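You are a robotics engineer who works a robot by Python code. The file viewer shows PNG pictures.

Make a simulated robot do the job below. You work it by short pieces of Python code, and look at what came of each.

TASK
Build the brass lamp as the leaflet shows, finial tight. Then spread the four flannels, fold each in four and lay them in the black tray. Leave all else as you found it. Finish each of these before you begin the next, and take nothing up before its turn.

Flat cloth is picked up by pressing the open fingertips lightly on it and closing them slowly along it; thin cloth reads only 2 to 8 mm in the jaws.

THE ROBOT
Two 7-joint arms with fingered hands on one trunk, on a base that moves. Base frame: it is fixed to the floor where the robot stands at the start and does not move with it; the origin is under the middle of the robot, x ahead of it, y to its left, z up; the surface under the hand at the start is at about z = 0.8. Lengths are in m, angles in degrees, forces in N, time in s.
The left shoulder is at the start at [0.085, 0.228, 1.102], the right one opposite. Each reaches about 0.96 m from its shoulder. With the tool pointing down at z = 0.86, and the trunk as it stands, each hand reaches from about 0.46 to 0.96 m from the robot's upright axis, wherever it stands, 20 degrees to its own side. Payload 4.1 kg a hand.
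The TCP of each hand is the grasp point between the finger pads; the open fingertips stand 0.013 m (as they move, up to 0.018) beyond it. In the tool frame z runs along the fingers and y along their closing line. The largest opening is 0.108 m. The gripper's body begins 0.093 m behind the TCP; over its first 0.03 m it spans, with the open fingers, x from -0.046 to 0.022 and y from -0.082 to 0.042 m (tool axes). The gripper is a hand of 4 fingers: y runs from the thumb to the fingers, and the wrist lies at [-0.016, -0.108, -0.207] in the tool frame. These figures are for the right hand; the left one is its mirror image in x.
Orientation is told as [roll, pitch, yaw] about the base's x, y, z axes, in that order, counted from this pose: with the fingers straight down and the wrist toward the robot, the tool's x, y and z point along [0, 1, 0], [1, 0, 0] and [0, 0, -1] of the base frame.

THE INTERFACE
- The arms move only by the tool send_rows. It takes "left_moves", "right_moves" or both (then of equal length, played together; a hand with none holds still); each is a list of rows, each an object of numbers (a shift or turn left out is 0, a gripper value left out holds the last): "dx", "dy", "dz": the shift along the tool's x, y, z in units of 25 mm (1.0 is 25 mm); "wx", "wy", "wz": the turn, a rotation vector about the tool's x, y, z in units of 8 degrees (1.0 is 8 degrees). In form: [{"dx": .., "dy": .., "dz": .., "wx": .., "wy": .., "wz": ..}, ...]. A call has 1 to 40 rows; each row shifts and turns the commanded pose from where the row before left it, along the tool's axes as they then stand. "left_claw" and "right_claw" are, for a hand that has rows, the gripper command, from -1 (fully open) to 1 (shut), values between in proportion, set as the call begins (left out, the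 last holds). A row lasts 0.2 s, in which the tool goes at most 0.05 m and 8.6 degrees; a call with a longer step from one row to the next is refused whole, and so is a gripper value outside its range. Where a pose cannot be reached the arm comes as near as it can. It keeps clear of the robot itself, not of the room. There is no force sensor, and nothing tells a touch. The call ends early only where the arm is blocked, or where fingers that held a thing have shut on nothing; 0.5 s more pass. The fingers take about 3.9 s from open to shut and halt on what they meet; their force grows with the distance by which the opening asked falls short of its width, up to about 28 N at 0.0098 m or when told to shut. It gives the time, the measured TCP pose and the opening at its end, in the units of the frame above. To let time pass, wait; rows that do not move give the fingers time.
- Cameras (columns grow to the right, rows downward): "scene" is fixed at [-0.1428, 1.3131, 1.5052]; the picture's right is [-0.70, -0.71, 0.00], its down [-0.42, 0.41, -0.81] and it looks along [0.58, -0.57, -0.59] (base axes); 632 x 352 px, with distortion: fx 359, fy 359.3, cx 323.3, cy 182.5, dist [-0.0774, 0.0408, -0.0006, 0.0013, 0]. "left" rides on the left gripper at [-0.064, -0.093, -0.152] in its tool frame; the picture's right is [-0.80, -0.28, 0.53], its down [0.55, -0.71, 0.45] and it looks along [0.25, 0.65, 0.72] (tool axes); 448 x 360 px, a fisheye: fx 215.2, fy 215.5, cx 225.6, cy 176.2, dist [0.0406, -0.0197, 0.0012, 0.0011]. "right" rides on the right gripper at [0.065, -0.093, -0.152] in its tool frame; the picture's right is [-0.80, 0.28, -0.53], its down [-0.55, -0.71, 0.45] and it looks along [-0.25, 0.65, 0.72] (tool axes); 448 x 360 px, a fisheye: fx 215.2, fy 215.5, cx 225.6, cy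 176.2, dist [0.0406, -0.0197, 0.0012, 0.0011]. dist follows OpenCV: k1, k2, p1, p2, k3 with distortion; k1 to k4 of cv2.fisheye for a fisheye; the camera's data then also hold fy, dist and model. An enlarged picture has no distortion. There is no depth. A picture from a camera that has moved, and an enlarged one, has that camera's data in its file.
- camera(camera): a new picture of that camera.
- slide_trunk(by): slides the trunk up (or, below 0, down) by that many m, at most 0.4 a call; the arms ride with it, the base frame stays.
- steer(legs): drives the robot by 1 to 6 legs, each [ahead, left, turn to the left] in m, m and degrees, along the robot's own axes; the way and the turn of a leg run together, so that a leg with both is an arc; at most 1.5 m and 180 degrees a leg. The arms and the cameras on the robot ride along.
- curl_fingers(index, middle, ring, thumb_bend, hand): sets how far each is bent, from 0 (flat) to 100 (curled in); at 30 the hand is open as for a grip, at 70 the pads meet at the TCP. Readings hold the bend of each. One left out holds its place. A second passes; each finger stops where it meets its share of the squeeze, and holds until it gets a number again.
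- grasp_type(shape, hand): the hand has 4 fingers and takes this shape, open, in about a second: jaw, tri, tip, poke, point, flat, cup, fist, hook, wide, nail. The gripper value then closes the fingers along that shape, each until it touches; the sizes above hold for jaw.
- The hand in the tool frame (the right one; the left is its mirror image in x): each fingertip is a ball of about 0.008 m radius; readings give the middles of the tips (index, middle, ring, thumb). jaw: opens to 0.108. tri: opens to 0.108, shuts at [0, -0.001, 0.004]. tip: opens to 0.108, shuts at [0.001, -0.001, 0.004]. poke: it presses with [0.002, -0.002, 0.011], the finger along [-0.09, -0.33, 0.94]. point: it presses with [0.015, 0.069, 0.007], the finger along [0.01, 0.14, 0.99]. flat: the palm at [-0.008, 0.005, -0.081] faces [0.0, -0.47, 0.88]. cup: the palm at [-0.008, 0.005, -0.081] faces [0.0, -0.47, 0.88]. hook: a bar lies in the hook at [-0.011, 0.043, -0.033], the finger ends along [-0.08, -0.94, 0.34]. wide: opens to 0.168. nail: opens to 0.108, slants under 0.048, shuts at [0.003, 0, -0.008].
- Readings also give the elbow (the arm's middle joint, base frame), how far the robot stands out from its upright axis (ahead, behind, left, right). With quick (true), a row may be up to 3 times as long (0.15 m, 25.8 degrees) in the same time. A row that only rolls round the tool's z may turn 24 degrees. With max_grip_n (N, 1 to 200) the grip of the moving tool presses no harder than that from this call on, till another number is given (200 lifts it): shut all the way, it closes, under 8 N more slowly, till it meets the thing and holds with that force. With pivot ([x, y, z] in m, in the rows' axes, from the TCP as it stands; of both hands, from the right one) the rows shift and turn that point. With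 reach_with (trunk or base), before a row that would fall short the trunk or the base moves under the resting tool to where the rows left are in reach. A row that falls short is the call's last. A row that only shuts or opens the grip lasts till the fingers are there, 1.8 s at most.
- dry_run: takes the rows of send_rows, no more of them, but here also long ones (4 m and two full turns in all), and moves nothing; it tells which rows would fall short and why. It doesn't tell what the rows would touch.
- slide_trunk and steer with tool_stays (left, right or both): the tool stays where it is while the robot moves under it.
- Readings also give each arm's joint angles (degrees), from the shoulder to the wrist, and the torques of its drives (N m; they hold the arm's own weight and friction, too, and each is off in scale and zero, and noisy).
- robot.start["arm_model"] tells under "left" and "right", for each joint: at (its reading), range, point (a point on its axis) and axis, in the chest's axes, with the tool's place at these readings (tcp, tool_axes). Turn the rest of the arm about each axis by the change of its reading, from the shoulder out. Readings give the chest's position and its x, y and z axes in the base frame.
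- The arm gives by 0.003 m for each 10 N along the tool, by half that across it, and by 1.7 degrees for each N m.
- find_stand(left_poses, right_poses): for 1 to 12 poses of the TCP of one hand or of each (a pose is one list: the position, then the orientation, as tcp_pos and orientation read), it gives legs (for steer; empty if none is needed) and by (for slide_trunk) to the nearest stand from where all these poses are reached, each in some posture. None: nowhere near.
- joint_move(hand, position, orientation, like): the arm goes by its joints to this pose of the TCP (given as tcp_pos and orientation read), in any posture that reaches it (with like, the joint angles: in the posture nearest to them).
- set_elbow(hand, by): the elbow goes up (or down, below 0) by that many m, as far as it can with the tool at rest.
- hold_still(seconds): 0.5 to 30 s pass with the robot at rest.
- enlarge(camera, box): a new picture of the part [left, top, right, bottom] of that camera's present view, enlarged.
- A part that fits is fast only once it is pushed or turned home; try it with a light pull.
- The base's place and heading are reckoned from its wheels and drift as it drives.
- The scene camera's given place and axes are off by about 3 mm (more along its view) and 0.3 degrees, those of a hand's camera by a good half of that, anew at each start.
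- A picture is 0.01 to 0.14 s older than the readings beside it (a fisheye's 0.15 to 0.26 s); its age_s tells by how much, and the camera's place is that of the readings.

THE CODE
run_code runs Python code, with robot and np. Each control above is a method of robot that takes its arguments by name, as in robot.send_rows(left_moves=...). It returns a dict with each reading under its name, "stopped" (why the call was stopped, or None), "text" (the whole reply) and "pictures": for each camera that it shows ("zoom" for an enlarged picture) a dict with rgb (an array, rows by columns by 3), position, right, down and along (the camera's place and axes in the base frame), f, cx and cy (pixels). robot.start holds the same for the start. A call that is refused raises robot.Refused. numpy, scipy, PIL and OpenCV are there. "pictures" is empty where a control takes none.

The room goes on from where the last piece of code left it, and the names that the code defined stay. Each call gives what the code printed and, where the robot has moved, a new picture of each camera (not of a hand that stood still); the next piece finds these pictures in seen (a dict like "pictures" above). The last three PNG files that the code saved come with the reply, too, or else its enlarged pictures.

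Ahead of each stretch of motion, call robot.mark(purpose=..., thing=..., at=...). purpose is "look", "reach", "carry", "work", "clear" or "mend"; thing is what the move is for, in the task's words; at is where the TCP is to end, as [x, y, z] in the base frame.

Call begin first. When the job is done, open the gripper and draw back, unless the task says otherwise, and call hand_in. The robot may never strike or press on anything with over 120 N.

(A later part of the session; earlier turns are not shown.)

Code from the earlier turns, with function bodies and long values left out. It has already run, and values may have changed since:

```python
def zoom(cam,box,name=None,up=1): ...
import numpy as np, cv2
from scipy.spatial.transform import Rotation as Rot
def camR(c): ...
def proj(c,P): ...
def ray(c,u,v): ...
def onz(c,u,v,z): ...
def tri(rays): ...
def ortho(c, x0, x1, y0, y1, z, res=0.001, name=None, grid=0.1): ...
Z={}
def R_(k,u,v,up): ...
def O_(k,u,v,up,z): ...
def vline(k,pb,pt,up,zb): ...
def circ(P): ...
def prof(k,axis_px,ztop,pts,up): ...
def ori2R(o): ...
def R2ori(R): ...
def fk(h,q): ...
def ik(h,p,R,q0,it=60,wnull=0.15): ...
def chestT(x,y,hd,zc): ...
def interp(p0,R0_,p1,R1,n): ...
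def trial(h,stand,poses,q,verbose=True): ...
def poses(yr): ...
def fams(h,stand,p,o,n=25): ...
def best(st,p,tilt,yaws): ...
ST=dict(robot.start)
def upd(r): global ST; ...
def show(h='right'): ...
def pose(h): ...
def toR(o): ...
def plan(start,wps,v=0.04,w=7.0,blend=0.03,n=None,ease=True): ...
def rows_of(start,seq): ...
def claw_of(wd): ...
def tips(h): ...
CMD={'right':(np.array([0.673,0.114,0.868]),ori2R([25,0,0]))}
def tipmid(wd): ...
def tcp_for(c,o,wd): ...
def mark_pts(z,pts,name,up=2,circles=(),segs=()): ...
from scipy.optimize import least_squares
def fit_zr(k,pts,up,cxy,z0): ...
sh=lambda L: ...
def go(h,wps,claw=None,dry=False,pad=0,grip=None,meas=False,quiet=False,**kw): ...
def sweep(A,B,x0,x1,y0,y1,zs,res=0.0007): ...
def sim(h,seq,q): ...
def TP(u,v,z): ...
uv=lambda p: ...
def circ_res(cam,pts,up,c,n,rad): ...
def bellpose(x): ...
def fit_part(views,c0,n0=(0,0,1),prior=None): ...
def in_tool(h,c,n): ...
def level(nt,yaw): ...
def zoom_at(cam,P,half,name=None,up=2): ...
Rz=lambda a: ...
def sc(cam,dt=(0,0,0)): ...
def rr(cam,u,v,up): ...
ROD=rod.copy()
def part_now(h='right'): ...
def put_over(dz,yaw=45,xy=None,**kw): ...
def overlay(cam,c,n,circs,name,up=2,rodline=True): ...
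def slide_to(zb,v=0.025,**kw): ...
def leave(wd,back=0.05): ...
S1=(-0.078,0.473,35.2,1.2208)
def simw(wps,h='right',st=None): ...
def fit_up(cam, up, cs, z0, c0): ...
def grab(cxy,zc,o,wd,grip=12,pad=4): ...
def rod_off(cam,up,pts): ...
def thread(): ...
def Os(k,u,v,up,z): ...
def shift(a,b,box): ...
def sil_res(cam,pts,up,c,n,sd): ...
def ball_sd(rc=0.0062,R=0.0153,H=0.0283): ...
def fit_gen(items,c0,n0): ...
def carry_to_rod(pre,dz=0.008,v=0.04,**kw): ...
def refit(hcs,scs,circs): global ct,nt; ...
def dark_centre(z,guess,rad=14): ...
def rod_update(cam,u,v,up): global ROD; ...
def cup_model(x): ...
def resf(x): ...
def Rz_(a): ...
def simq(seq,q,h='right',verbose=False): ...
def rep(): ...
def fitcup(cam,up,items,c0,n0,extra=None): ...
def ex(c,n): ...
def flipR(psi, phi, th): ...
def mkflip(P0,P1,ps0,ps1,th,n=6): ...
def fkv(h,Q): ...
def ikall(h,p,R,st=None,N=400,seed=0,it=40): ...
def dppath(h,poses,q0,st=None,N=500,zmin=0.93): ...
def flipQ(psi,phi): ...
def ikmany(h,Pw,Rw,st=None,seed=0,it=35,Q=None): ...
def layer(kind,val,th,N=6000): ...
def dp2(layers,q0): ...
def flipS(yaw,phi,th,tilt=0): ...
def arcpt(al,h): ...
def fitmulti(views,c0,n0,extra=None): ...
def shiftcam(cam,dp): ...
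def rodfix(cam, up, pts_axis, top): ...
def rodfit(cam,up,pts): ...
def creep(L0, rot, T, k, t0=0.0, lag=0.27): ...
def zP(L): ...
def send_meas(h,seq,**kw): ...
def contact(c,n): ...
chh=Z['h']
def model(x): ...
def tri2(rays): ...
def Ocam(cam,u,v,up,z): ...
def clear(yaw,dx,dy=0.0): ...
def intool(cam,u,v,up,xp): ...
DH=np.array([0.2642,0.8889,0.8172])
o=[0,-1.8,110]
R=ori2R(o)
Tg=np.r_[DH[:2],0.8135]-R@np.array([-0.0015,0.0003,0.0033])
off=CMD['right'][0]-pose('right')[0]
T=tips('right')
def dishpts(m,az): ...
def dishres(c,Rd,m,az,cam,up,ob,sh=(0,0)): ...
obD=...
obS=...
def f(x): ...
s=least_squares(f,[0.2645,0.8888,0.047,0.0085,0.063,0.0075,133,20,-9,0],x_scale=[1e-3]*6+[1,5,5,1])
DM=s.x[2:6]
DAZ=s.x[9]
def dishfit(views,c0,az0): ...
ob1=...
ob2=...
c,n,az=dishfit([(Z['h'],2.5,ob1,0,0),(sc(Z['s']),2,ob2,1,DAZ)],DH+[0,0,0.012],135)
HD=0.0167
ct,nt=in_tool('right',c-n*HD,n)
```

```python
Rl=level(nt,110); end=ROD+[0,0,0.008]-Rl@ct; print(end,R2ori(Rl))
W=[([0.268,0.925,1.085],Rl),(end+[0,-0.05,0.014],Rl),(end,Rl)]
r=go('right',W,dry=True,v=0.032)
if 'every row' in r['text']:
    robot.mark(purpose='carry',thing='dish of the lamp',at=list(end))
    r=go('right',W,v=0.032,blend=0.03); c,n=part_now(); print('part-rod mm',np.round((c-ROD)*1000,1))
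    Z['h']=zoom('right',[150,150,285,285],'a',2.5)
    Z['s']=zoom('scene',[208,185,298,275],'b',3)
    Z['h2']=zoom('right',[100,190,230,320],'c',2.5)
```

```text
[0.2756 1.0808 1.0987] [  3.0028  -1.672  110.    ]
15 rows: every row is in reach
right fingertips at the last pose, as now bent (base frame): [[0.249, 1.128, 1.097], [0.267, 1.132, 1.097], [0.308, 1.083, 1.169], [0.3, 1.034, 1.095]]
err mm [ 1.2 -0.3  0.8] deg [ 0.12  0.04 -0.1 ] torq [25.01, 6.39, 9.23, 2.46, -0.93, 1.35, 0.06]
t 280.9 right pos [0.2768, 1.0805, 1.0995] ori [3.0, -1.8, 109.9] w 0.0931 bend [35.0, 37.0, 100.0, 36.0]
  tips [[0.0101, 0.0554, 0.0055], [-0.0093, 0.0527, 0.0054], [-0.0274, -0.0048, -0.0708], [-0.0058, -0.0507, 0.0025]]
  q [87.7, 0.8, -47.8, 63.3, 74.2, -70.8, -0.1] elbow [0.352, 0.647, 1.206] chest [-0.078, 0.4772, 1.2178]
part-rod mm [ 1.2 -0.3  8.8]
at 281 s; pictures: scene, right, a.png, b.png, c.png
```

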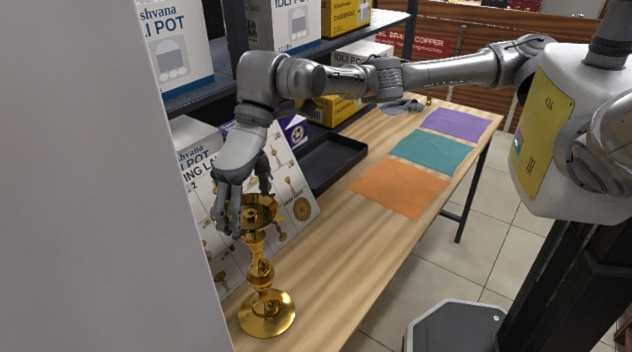

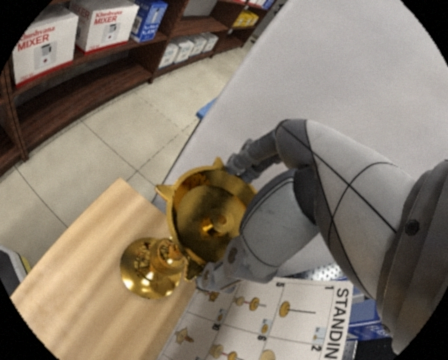

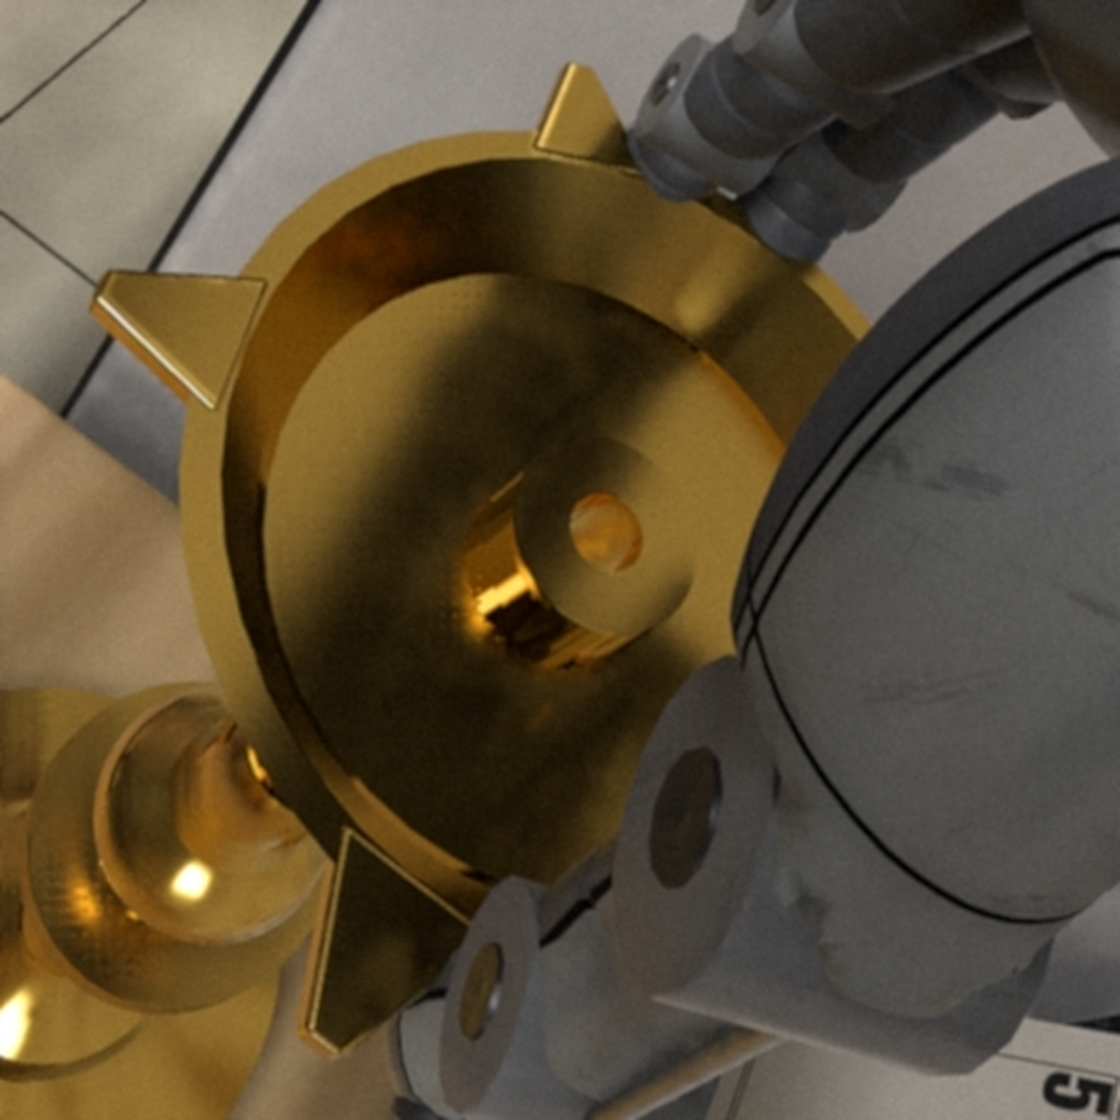

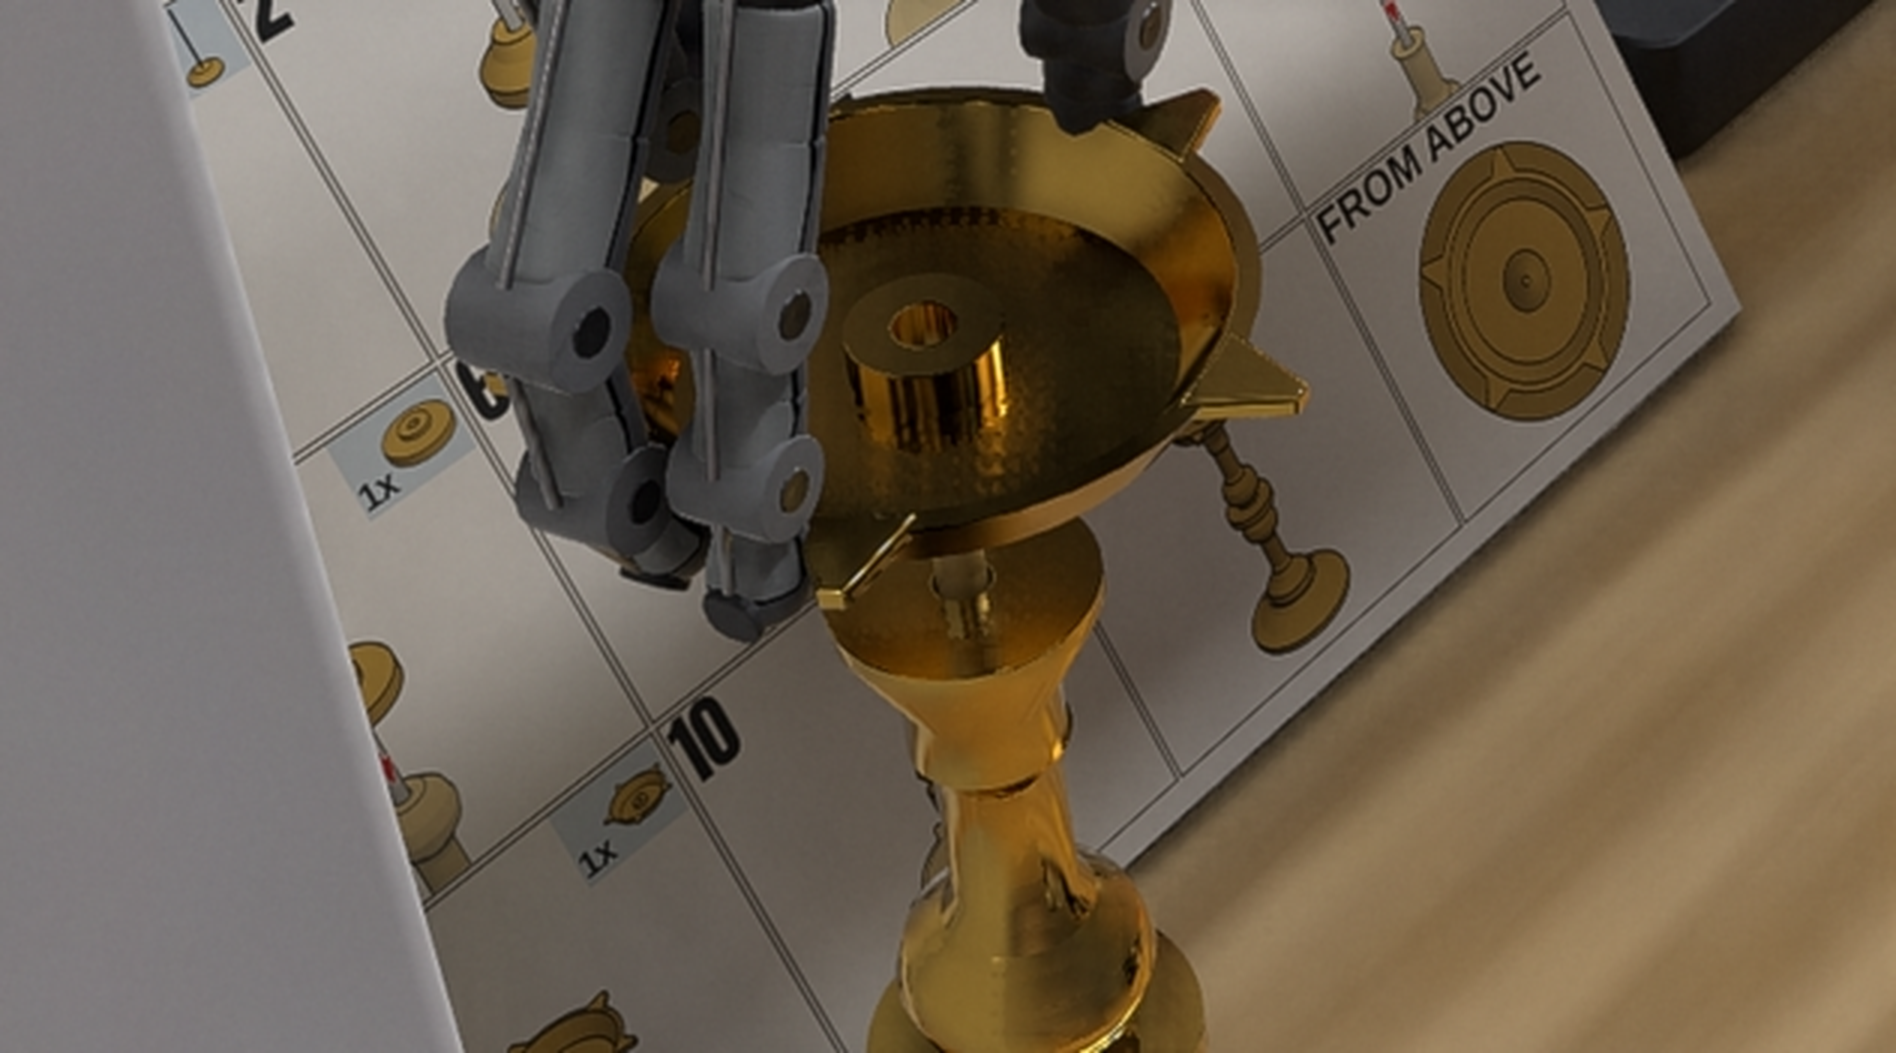

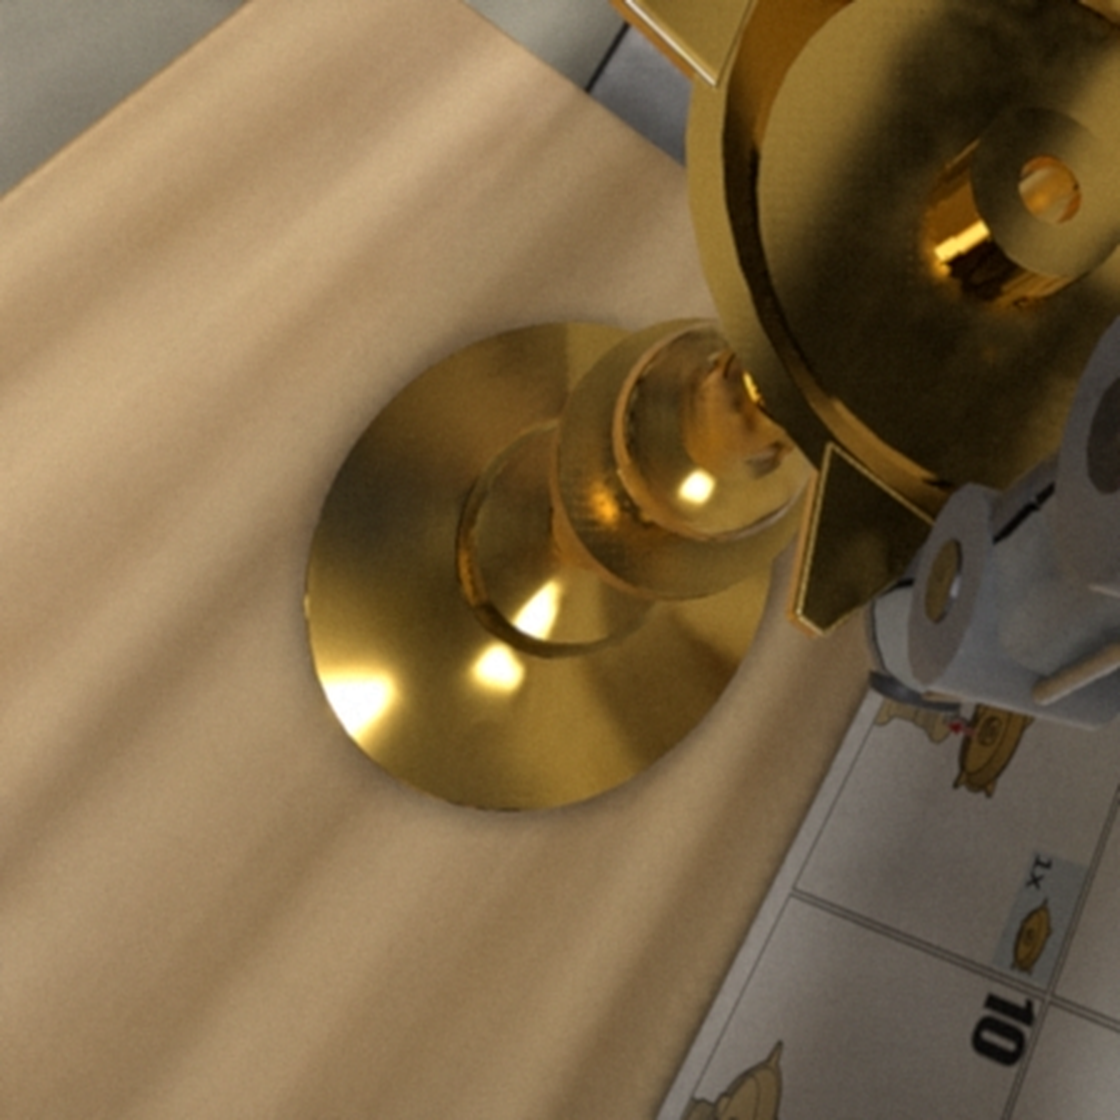

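```python
print('scene: rod at cup',rod_off(sc(Z['s']),3,[(963,577)]),' hub',rod_off(sc(Z['s']),3,[(923,324)]))
def circfit(cam,pts,up,z):
    P=np.array([Ocam(cam,u,v,up,z)[:2] for u,v in pts]); s=least_squares(lambda x:np.linalg.norm(P-x[:2],axis=1)-x[2],[*P.mean(0),0.03]); return s.x,np.abs(s.fun).max()
def lat(cam,xy):
    o_=np.array(cam['position'])[:2]; dd=np.array(xy)-o_; dd/=np.linalg.norm(dd); w=ROD[:2]-o_; return round(1000*float(dd[0]*w[1]-dd[1]*w[0]),2)
xb,e=circfit(Z['h2'],[(304,600),(560,321),(510,811),(770,590),(400,390),(690,700),(360,745),(600,790)],2.5,0.803); print('base',xb.round(4),e.round(4),lat(Z['h2'],xb[:2]))
xd,e=circfit(Z['h'],[(22,860),(170,1011),(195,683),(70,735),(70,968),(280,965)],2.5,0.925); print('disc',xd.round(4),e.round(4),lat(Z['h'],xd[:2]))
xl,e=circfit(Z['h'],[(94,815),(220,945),(185,697),(120,735),(135,915),(310,900)],2.5,0.950); print('ball',xl.round(4),e.round(4),lat(Z['h'],xl[:2]))
print('hand: hub',rod_off(Z['h'],2.5,[(606,532)]))
o_=np.array(Z['h']['position']); print('hand dir',(ROD-o_)[:2]/np.linalg.norm((ROD-o_)[:2]),'scene dir',(ROD-sc(Z['s'])['position'])[:2]/np.linalg.norm((ROD-sc(Z['s'])['position'])[:2]))
ob1={'hub':(606,532),(1,'t'):(103,287),(1,'-'):(265,281),(1,'+'):(215,408),(2,'t'):(323,1042),(2,'-'):(347,831),(0,'t'):(579,66),(0,'+'):(537,147)}
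ob2={'hub':(923,324),(0,'t'):(832,593),(0,'+'):(914,517),(1,'t'):(1304,390),(1,'-'):(1184,402),(1,'+'):(1234,336),(2,'t'):(1208,92),(2,'-'):(1184,158)}
c,n,az=dishfit([(Z['h'],2.5,ob1,0,0),(sc(Z['s']),3,ob2,1,DAZ)],ROD+[0,0,0.025],135)
```

```text
scene: rod at cup [-0.4]  hub [-0.5]
base [0.2753 1.0833 0.0644] 0.0044 -0.79
disc [0.2775 1.0854 0.0304] 0.0002 1.0
ball [0.2773 1.0842 0.0228] 0.0006 0.97
hand: hub [1.0]
hand dir [0.1659 0.9861] scene dir [ 0.8832 -0.4691]
hub [0.2769 1.0807 1.1012] axis [-0.011 -0.004  1.   ] az 135.1 shift [1. 6.] res 4.0
at 281 s; pictures: none, as the robot has not moved
```

```python
p0=CMD['right'][0].copy(); e0=(pose('right')[0]-p0)[2]
robot.mark(purpose='carry',thing='dish of the lamp',at=list(p0-[0,0,0.038]))
r=go('right',[(p0-[0.0001,0,0.016],None)],v=0.005,quiet=True); e1=(pose('right')[0]-CMD['right'][0])[2]; print('resist',e1-e0)
Z['h']=zoom('right',[175,180,255,260],'a',2)
if abs(e1-e0)<0.0015:
    r=go('right',[(p0-[0.0001,0,0.038],None)],v=0.007,quiet=True); print('resist',(pose('right')[0]-CMD['right'][0])[2]-e0, ST['right_width'])
    Z['h']=zoom('right',[175,180,255,260],'b',2)
Z['s']=zoom('scene',[208,195,298,275],'c',2)
```

```text
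err mm [ 0.7 -0.5  1. ] deg [ 0.12  0.04 -0.1 ] torq [25.73, 5.85, 9.48, 2.58, -0.92, 1.32, 0.08]
resist 0.00020000000000020002
err mm [ 1.3 -0.9  0.7] deg [ 0.12  0.04 -0.1 ] torq [25.72, 4.46, 9.64, 3.0, -0.8, 1.33, 0.08]
resist -9.999999999998899e-05 0.0931
at 284 s; pictures: scene, right, a.png, b.png, c.png
```

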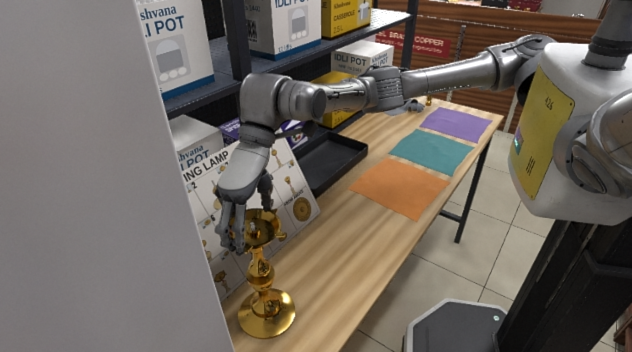

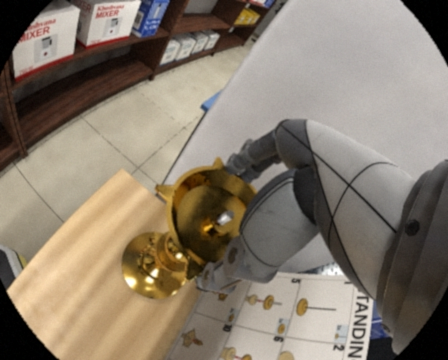

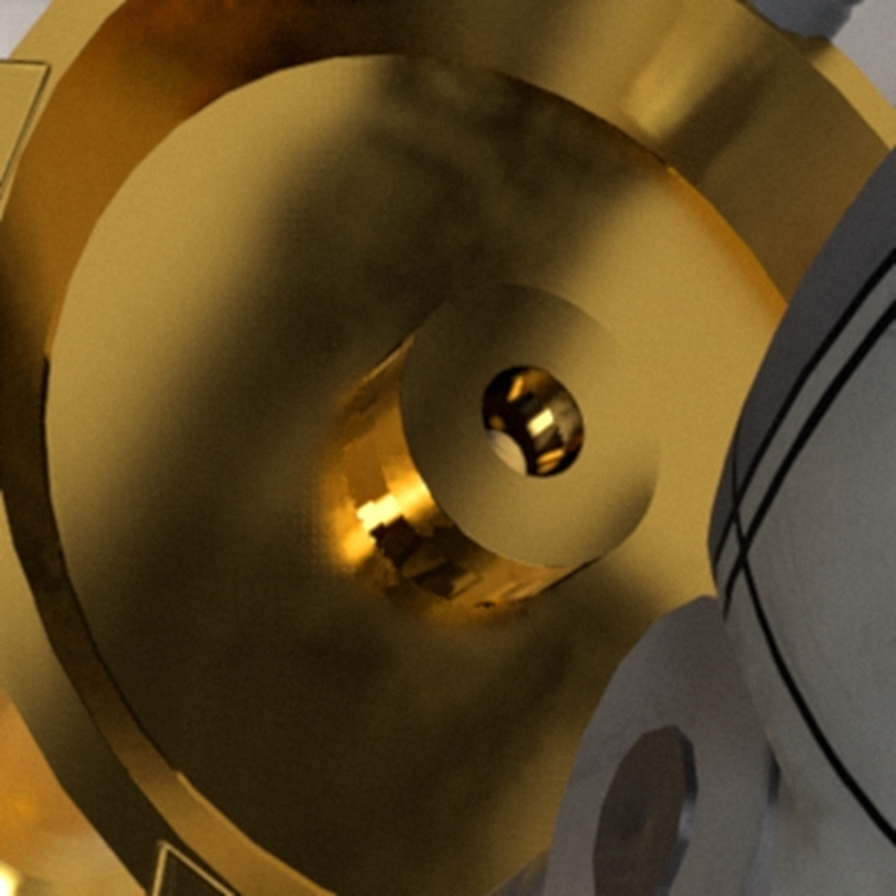

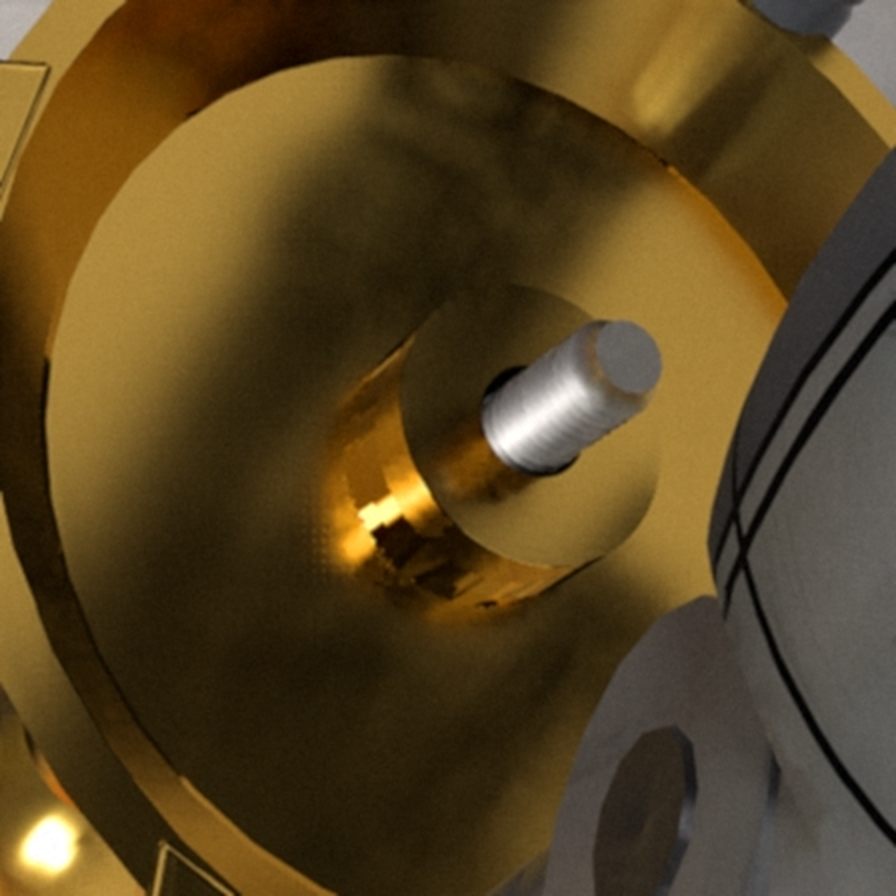

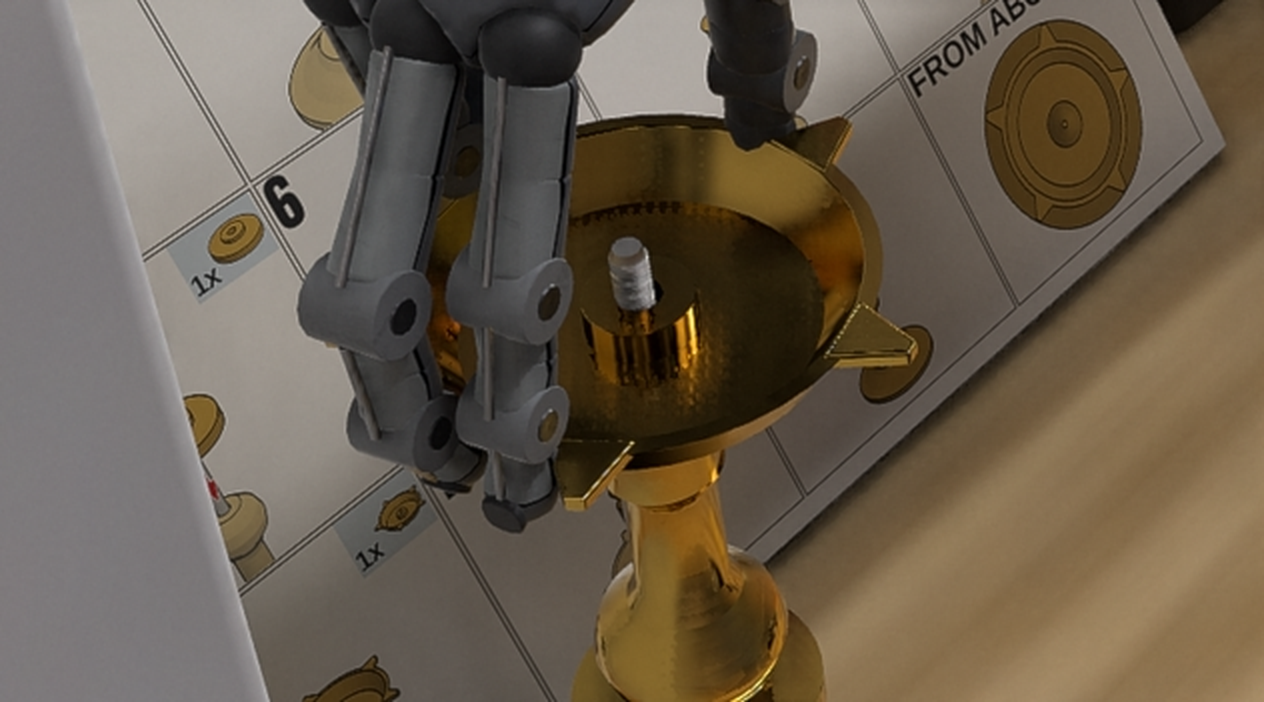

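```python
print('rod top in this posture',O_('h',628,357,2,1.0755).round(4))
robot.mark(purpose='clear',thing='dish of the lamp',at=list(CMD['right'][0]+[0,0,0.05]))
r=go('right',[(CMD['right'][0]-[0,0,0.0008],None)],claw=-1,quiet=True); print(ST['right_width'],ST['right_fingertips'])
Z['s']=zoom('scene',[208,195,298,275],'c',2)
cl=robot.camera(camera='left')['pictures']['left']
for nm,(u,v),z in [('pillar corner',(640,365),0),('pillar far',(535,378),0),('table corner',(562,192),0.8),('table end',(538,60),0.8),('leg',(660,380),0)]:
    print(nm,Ocam(cl,u,v,2,z).round(3))
cs=sc(robot.camera(camera='scene')['pictures']['scene'])
for u,v in [(150,0),(193,176),(235,350)]:
    o_,d_=rr(cs,u,v,1); print('scene edge heading',np.degrees(np.arctan2(d_[1],d_[0])).round(2),o_.round(3))
for u,v in [(430,0),(500,100),(562,192),(485,0),(155,0),(350,190)]:
    o_,d_=rr(cl,u,v,2); print('left',(u,v),np.degrees(np.arctan2(d_[1],d_[0])).round(2),o_.round(3))
Z['fin']=zoom('scene',[395,82,455,122],'b',2)
```

```text
rod top in this posture [0.2773 1.0816 1.0755]
err mm [ 1.2 -1.1  0.9] deg [ 0.22  0.08 -0.1 ] torq [23.4, 4.49, 8.11, 1.75, -0.81, 0.89, 0.02]
0.1026 [[0.0088, 0.0623, 0.0032], [-0.0092, 0.0621, 0.0035], [-0.0266, -0.0078, -0.0594], [-0.008, -0.0604, 0.002]]
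pillar corner [0.165 1.205 0.   ]
pillar far [0.127 1.558 0.   ]
table corner [0.076 1.162 0.8  ]
table end [0.582 1.259 0.8  ]
leg [0.114 1.14  0.   ]
scene edge heading -18.91 [-0.163  1.314  1.514]
scene edge heading -18.88 [-0.163  1.314  1.514]
scene edge heading -17.65 [-0.163  1.314  1.514]
left (430, 0) 24.49 [-0.412  0.955  1.218]
left (500, 100) 24.24 [-0.412  0.955  1.218]
left (562, 192) 23.01 [-0.412  0.955  1.218]
left (485, 0) 18.95 [-0.412  0.955  1.218]
left (155, 0) 47.65 [-0.412  0.955  1.218]
left (350, 190) 48.26 [-0.412  0.955  1.218]
at 286 s; pictures: scene, right, c.png, b.png
```

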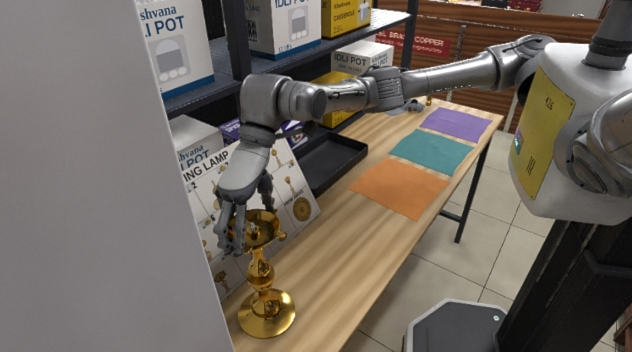

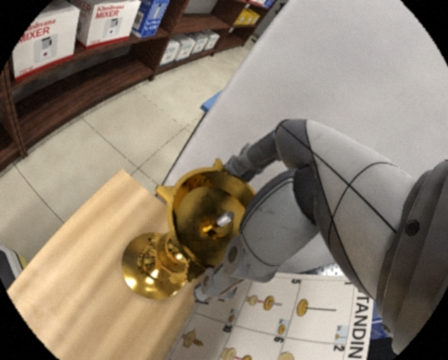

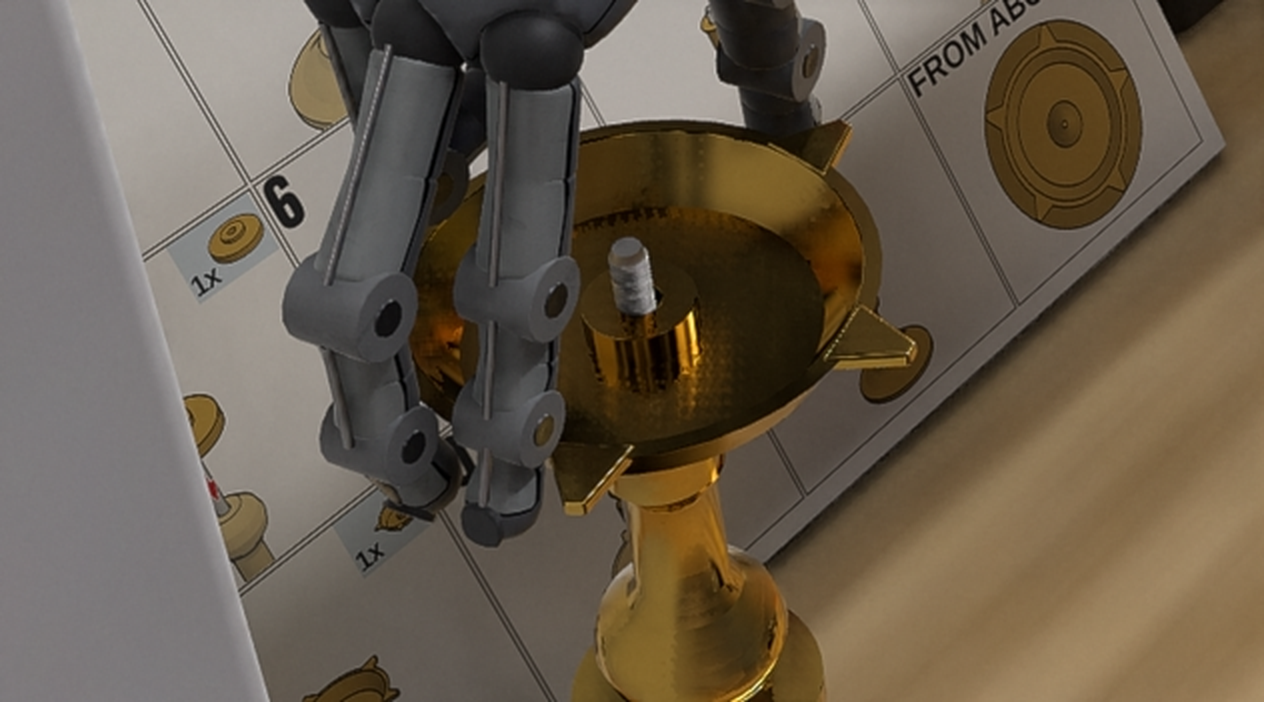

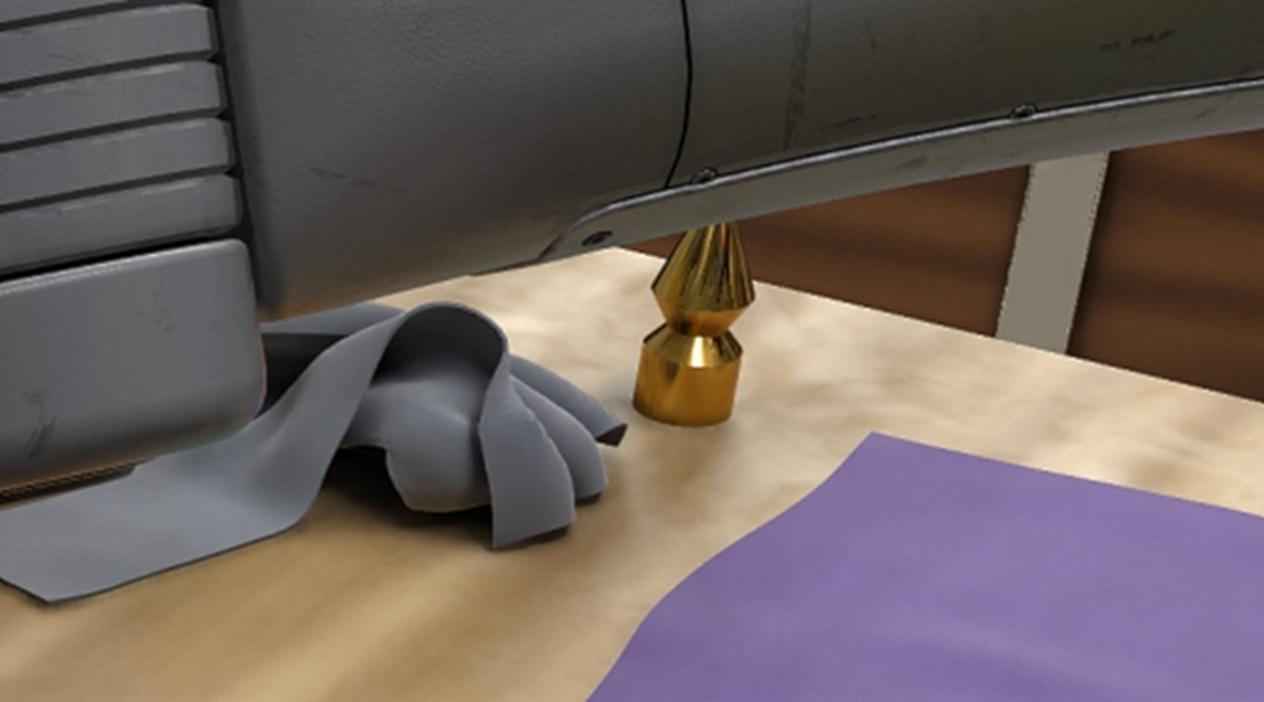

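```python
ROD=np.array([0.2771,1.0813,1.0755]); RODS=np.array([0.2758,1.0810,1.0755])
print('scene finial',Os('fin',683,408,2,0.8005).round(4))
FIN=np.array([0.665,-0.143,0.8005])
p0=CMD['right'][0]
Wf=[(p0+[0,0,0.06],None),([0.38,0.86,1.13],[0,0,95]),([0.55,0.45,1.08],[0,0,50]),([0.64,0.03,0.97],[0,0,8]),(FIN+[0,0,0.095],[0,0,0])]
go('right',Wf,dry=True,v=0.048,blend=0.06)
seq=plan(CMD['right'],Wf,v=0.048,blend=0.06); out=simq(seq,np.array(ST['right_joint angles']))
for k in list(range(0,len(out),4))+[len(out)-1]: print('  ',k,out[k][0].round(),round(out[k][1],3),out[k][3].round(2),out[k][4].round(2))
for st in [S1,(-0.078,0.473,35.2,1.38),(-0.10,0.62,35.2,1.22),(-0.10,0.62,35.2,1.38),(-0.12,0.72,35.2,1.38)]:
    s_=''
    for yaw in range(-20,250,15):
        Q,P,mg=ikall('right',ROD+[0,0,0.002],ori2R([0,0,yaw]),st,N=120); s_+='%d:%s '%(yaw,int(mg.max()) if len(Q) else '-')
    print(st,s_)
```

```text
scene finial [ 0.6823 -0.1734  0.8005]
30 rows: every row is in reach
right fingertips at the last pose, as now bent (base frame): [[0.727, -0.135, 0.89], [0.727, -0.153, 0.889], [0.657, -0.171, 0.953], [0.604, -0.151, 0.891]]
   0 [ 87.  -0. -50.  61.  75. -68.  -2.] 0.0 [0.35 0.65 1.2 ] [0.34 0.98 1.28]
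   4 [ 82.  24. -53.  97.  74. -74.  21.] 0.0 [0.46 0.52 1.21] [0.38 0.84 1.33]
   8 [ 73.  52. -52. 124.  73. -74.  38.] 0.0 [0.51 0.34 1.22] [0.42 0.66 1.33]
   12 [ 59.  81. -47. 139.  72. -66.  46.] 0.0 [0.47 0.15 1.25] [0.46 0.49 1.3 ]
   16 [ 36. 114. -45. 139.  70. -39.  48.] 0.0 [0.34 0.03 1.37] [0.49 0.33 1.28]
   20 [ 32. 129. -73. 130.  52. -13.  63.] 0.0 [0.27 0.03 1.43] [0.51 0.17 1.23]
   24 [ 42. 126. -98. 109.  47.  -2.  70.] 0.0 [0.27 0.01 1.4 ] [0.53 0.02 1.18]
   28 [  29.  110. -107.   76.   58.   22.   72.] 0.0 [0.33 0.02 1.32] [ 0.55 -0.14  1.11]
   29 [  23.  107. -105.   70.   58.   25.   75.] 0.0 [0.34 0.01 1.31] [ 0.56 -0.16  1.1 ]
(-0.078, 0.473, 35.2, 1.2208) -20:- -5:- 10:7 25:16 40:22 55:26 70:29 85:30 100:29 115:27 130:21 145:- 160:- 175:- 190:- 205:- 220:- 235:- 
(-0.078, 0.473, 35.2, 1.38) -20:- -5:- 10:- 25:8 40:14 55:19 70:22 85:24 100:24 115:21 130:12 145:- 160:- 175:- 190:- 205:- 220:- 235:- 
(-0.1, 0.62, 35.2, 1.22) -20:25 -5:30 10:35 25:40 40:42 55:47 70:47 85:36 100:39 115:44 130:51 145:46 160:42 175:35 190:23 205:11 220:- 235:- 
(-0.1, 0.62, 35.2, 1.38) -20:19 -5:24 10:27 25:33 40:37 55:40 70:43 85:41 100:43 115:45 130:45 145:42 160:38 175:32 190:25 205:15 220:- 235:- 
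(-0.12, 0.72, 35.2, 1.38) -20:31 -5:33 10:35 25:40 40:39 55:36 70:38 85:42 100:27 115:30 130:43 145:56 160:52 175:48 190:37 205:32 220:27 235:21
at 286 s; pictures: scene
```

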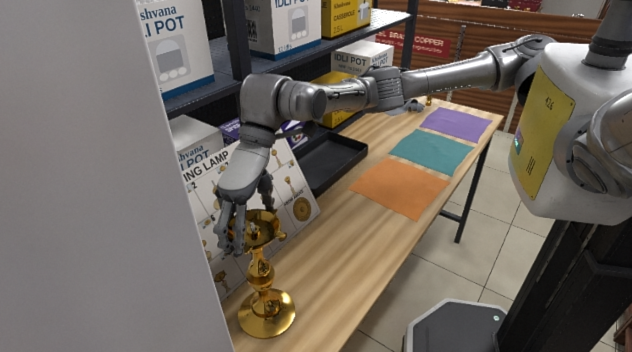

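```python
FIN=np.array([0.667,-0.146,0.8005])
robot.mark(purpose='clear',thing='dish of the lamp',at=list(p0+[0,0,0.05]))
r=go('right',[(p0+[0,0,0.045],None)],v=0.02,quiet=True)
Z['s']=zoom('scene',[208,195,298,275],'c',2)
Wf=[([0.40,0.87,1.125],[0,0,95]),([0.62,0.46,1.04],[0,0,52]),([0.66,0.05,0.96],[0,0,12]),(FIN+[0,0,0.10],[0,0,0])]
r=go('right',Wf,dry=True,v=0.048,blend=0.06)
if 'every row' in r['text']:
    robot.mark(purpose='reach',thing='finial of the lamp',at=list(FIN+[0,0,0.10]))
    r=go('right',Wf,v=0.048,blend=0.06,claw=claw_of(0.05))
    cr=robot.camera(camera='right')['pictures']['right']; uvd=proj(cr,np.array([FIN+[0,0,0.03]]))[0]; print(uvd)
    Z['h']=zoom('right',[int(uvd[0])-40,int(uvd[1])-40,int(uvd[0])+40,int(uvd[1])+40],'a',2.5)
    Z['fin']=zoom('scene',[400,76,460,116],'b',2)
```

```text
err mm [ 0.5 -1.   0.9] deg [ 0.22  0.08 -0.1 ] torq [23.4, 6.25, 8.35, 1.93, -0.77, 0.87, 0.08]
30 rows: every row is in reach
right fingertips at the last pose, as now bent (base frame): [[0.727, -0.138, 0.895], [0.728, -0.156, 0.894], [0.659, -0.174, 0.958], [0.605, -0.154, 0.896]]
err mm [-0.9 -1.  -2.9] deg [-0.1  0.1  0. ] torq [-1.48, 21.56, 9.25, 2.0, -0.84, 0.92, 0.07]
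t 294.3 right pos [0.6661, -0.147, 0.8976] ori [-0.1, 0.1, 0.0] w 0.0497 bend [51.0, 51.0, 95.0, 51.0]
  tips [[0.0086, 0.0329, 0.0046], [-0.0105, 0.0334, 0.005], [-0.0264, -0.008, -0.0605], [-0.0024, -0.0328, 0.0028]]
  q [-28.1, 66.7, 39.9, 69.2, 73.2, -56.8, -8.4] elbow [0.24, -0.029, 1.103] chest [-0.0777, 0.4716, 1.2175]
[190.9414 235.8067]
at 294 s; pictures: scene, right, c.png, a.png, b.png
```

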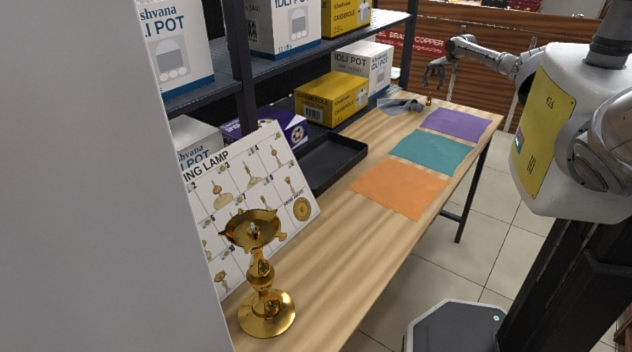

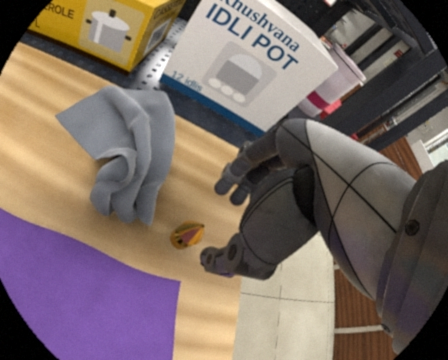

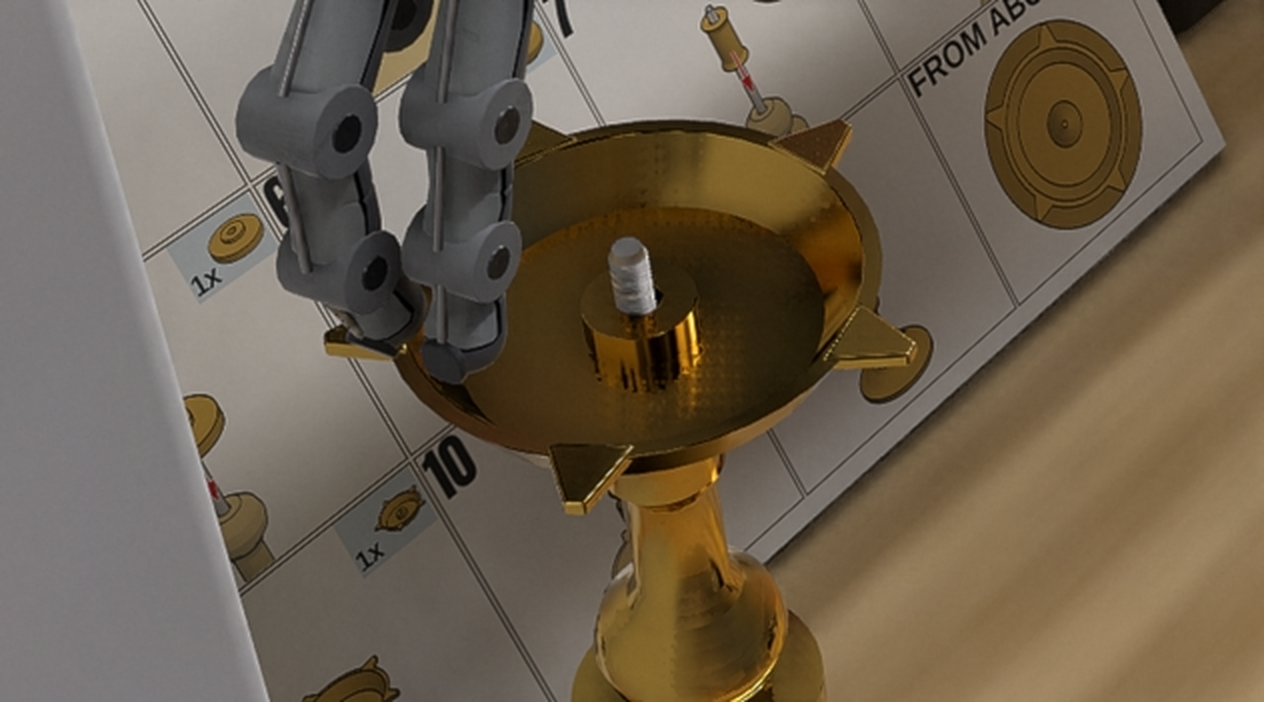

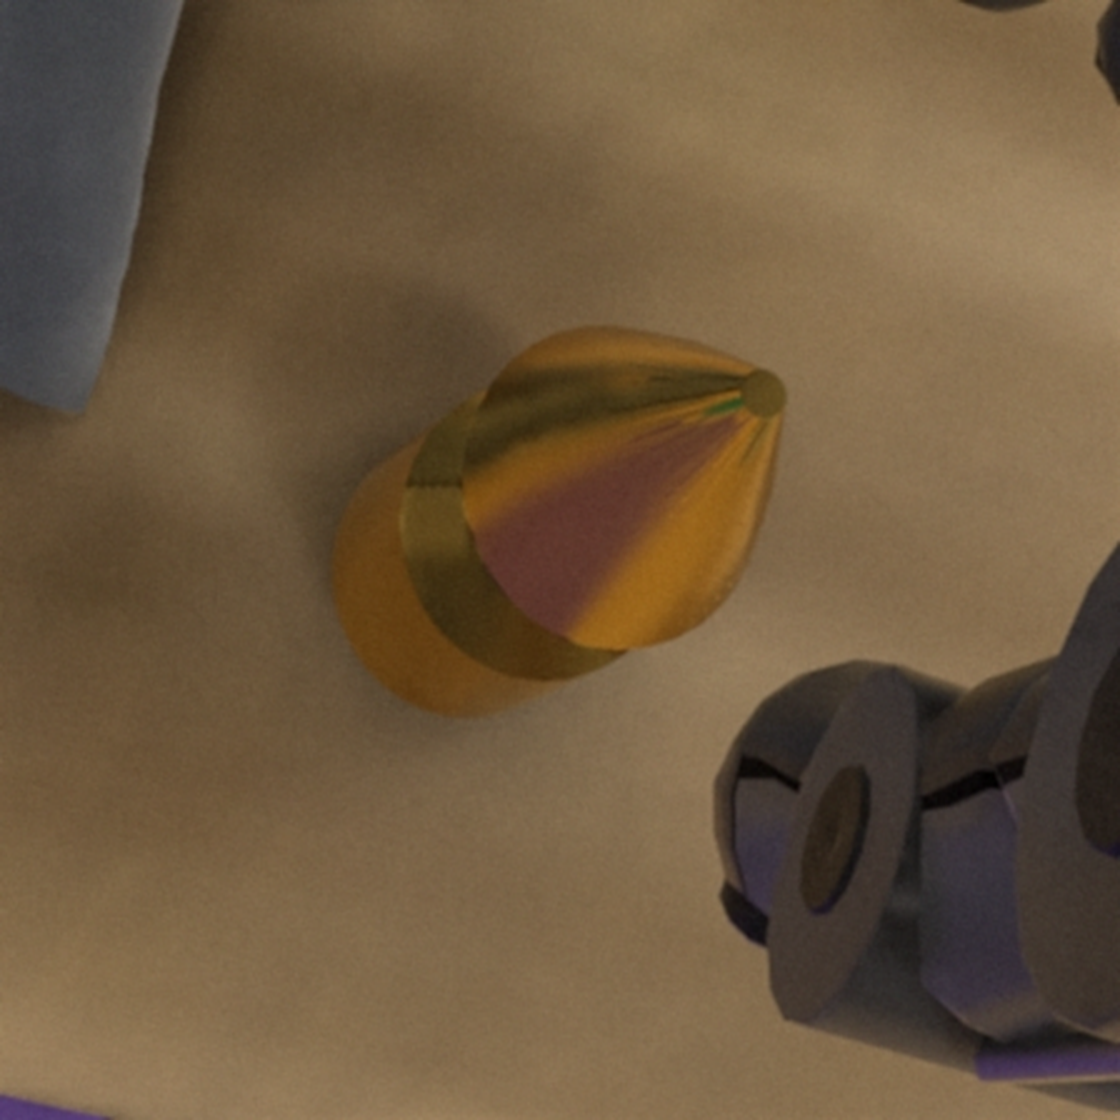

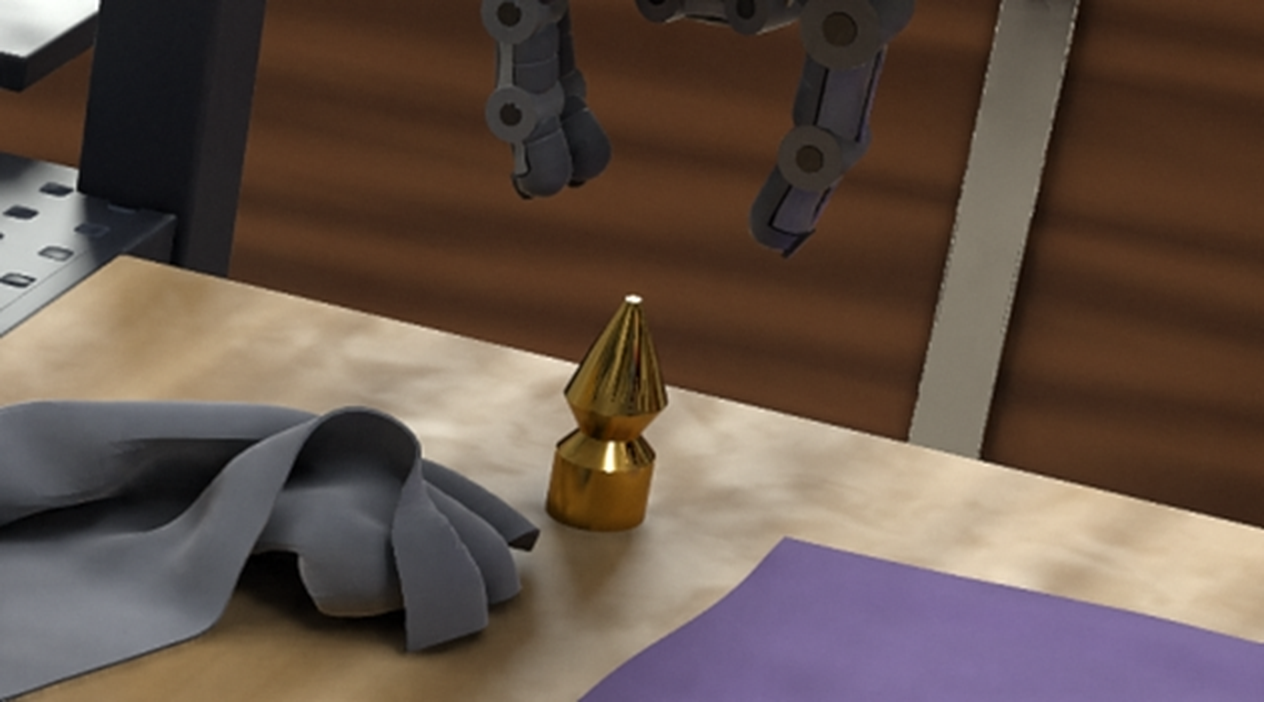

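```python
camF=Z['h']
def f(x):
    c=np.r_[x[:2],0.8000]; n=np.array([0,0,1.]); out=[]
    out+=circ_res(camF,[(332,580),(360,670),(465,717),(350,500),(410,706)],2.5,c,n,x[2])
    out+=circ_res(camF,[(400,520),(440,632),(540,680),(420,450),(600,668)],2.5,c+n*x[3],n,x[2])
    out+=circ_res(camF,[(462,490),(500,585),(615,649),(600,325),(500,378),(720,600)],2.5,c+n*x[4],n,x[5])
    out+=list((Ocam(camF,763,392,2.5,0.8+x[6])-c)[:2]); return out
s=least_squares(f,[0.667,-0.144,0.0135,0.016,0.035,0.0135,0.062],x_scale=1e-3); print(s.x.round(4),np.abs(s.fun).max()); FM=s.x.copy()
FIN=np.r_[s.x[:2],0.80]
Z['grey1']=zoom('right',[45,75,200,230],'a',2.5)
Z['grey1s']=zoom('scene',[368,88,436,122],'b',2.5)
Z['fullR1']=robot.camera(camera='right')['pictures']['right']
```

```text
[ 0.6686 -0.1437  0.0134  0.0186  0.0349  0.0139  0.0635] 0.0002700863868120816
at 294 s; pictures: a.png, b.png
```

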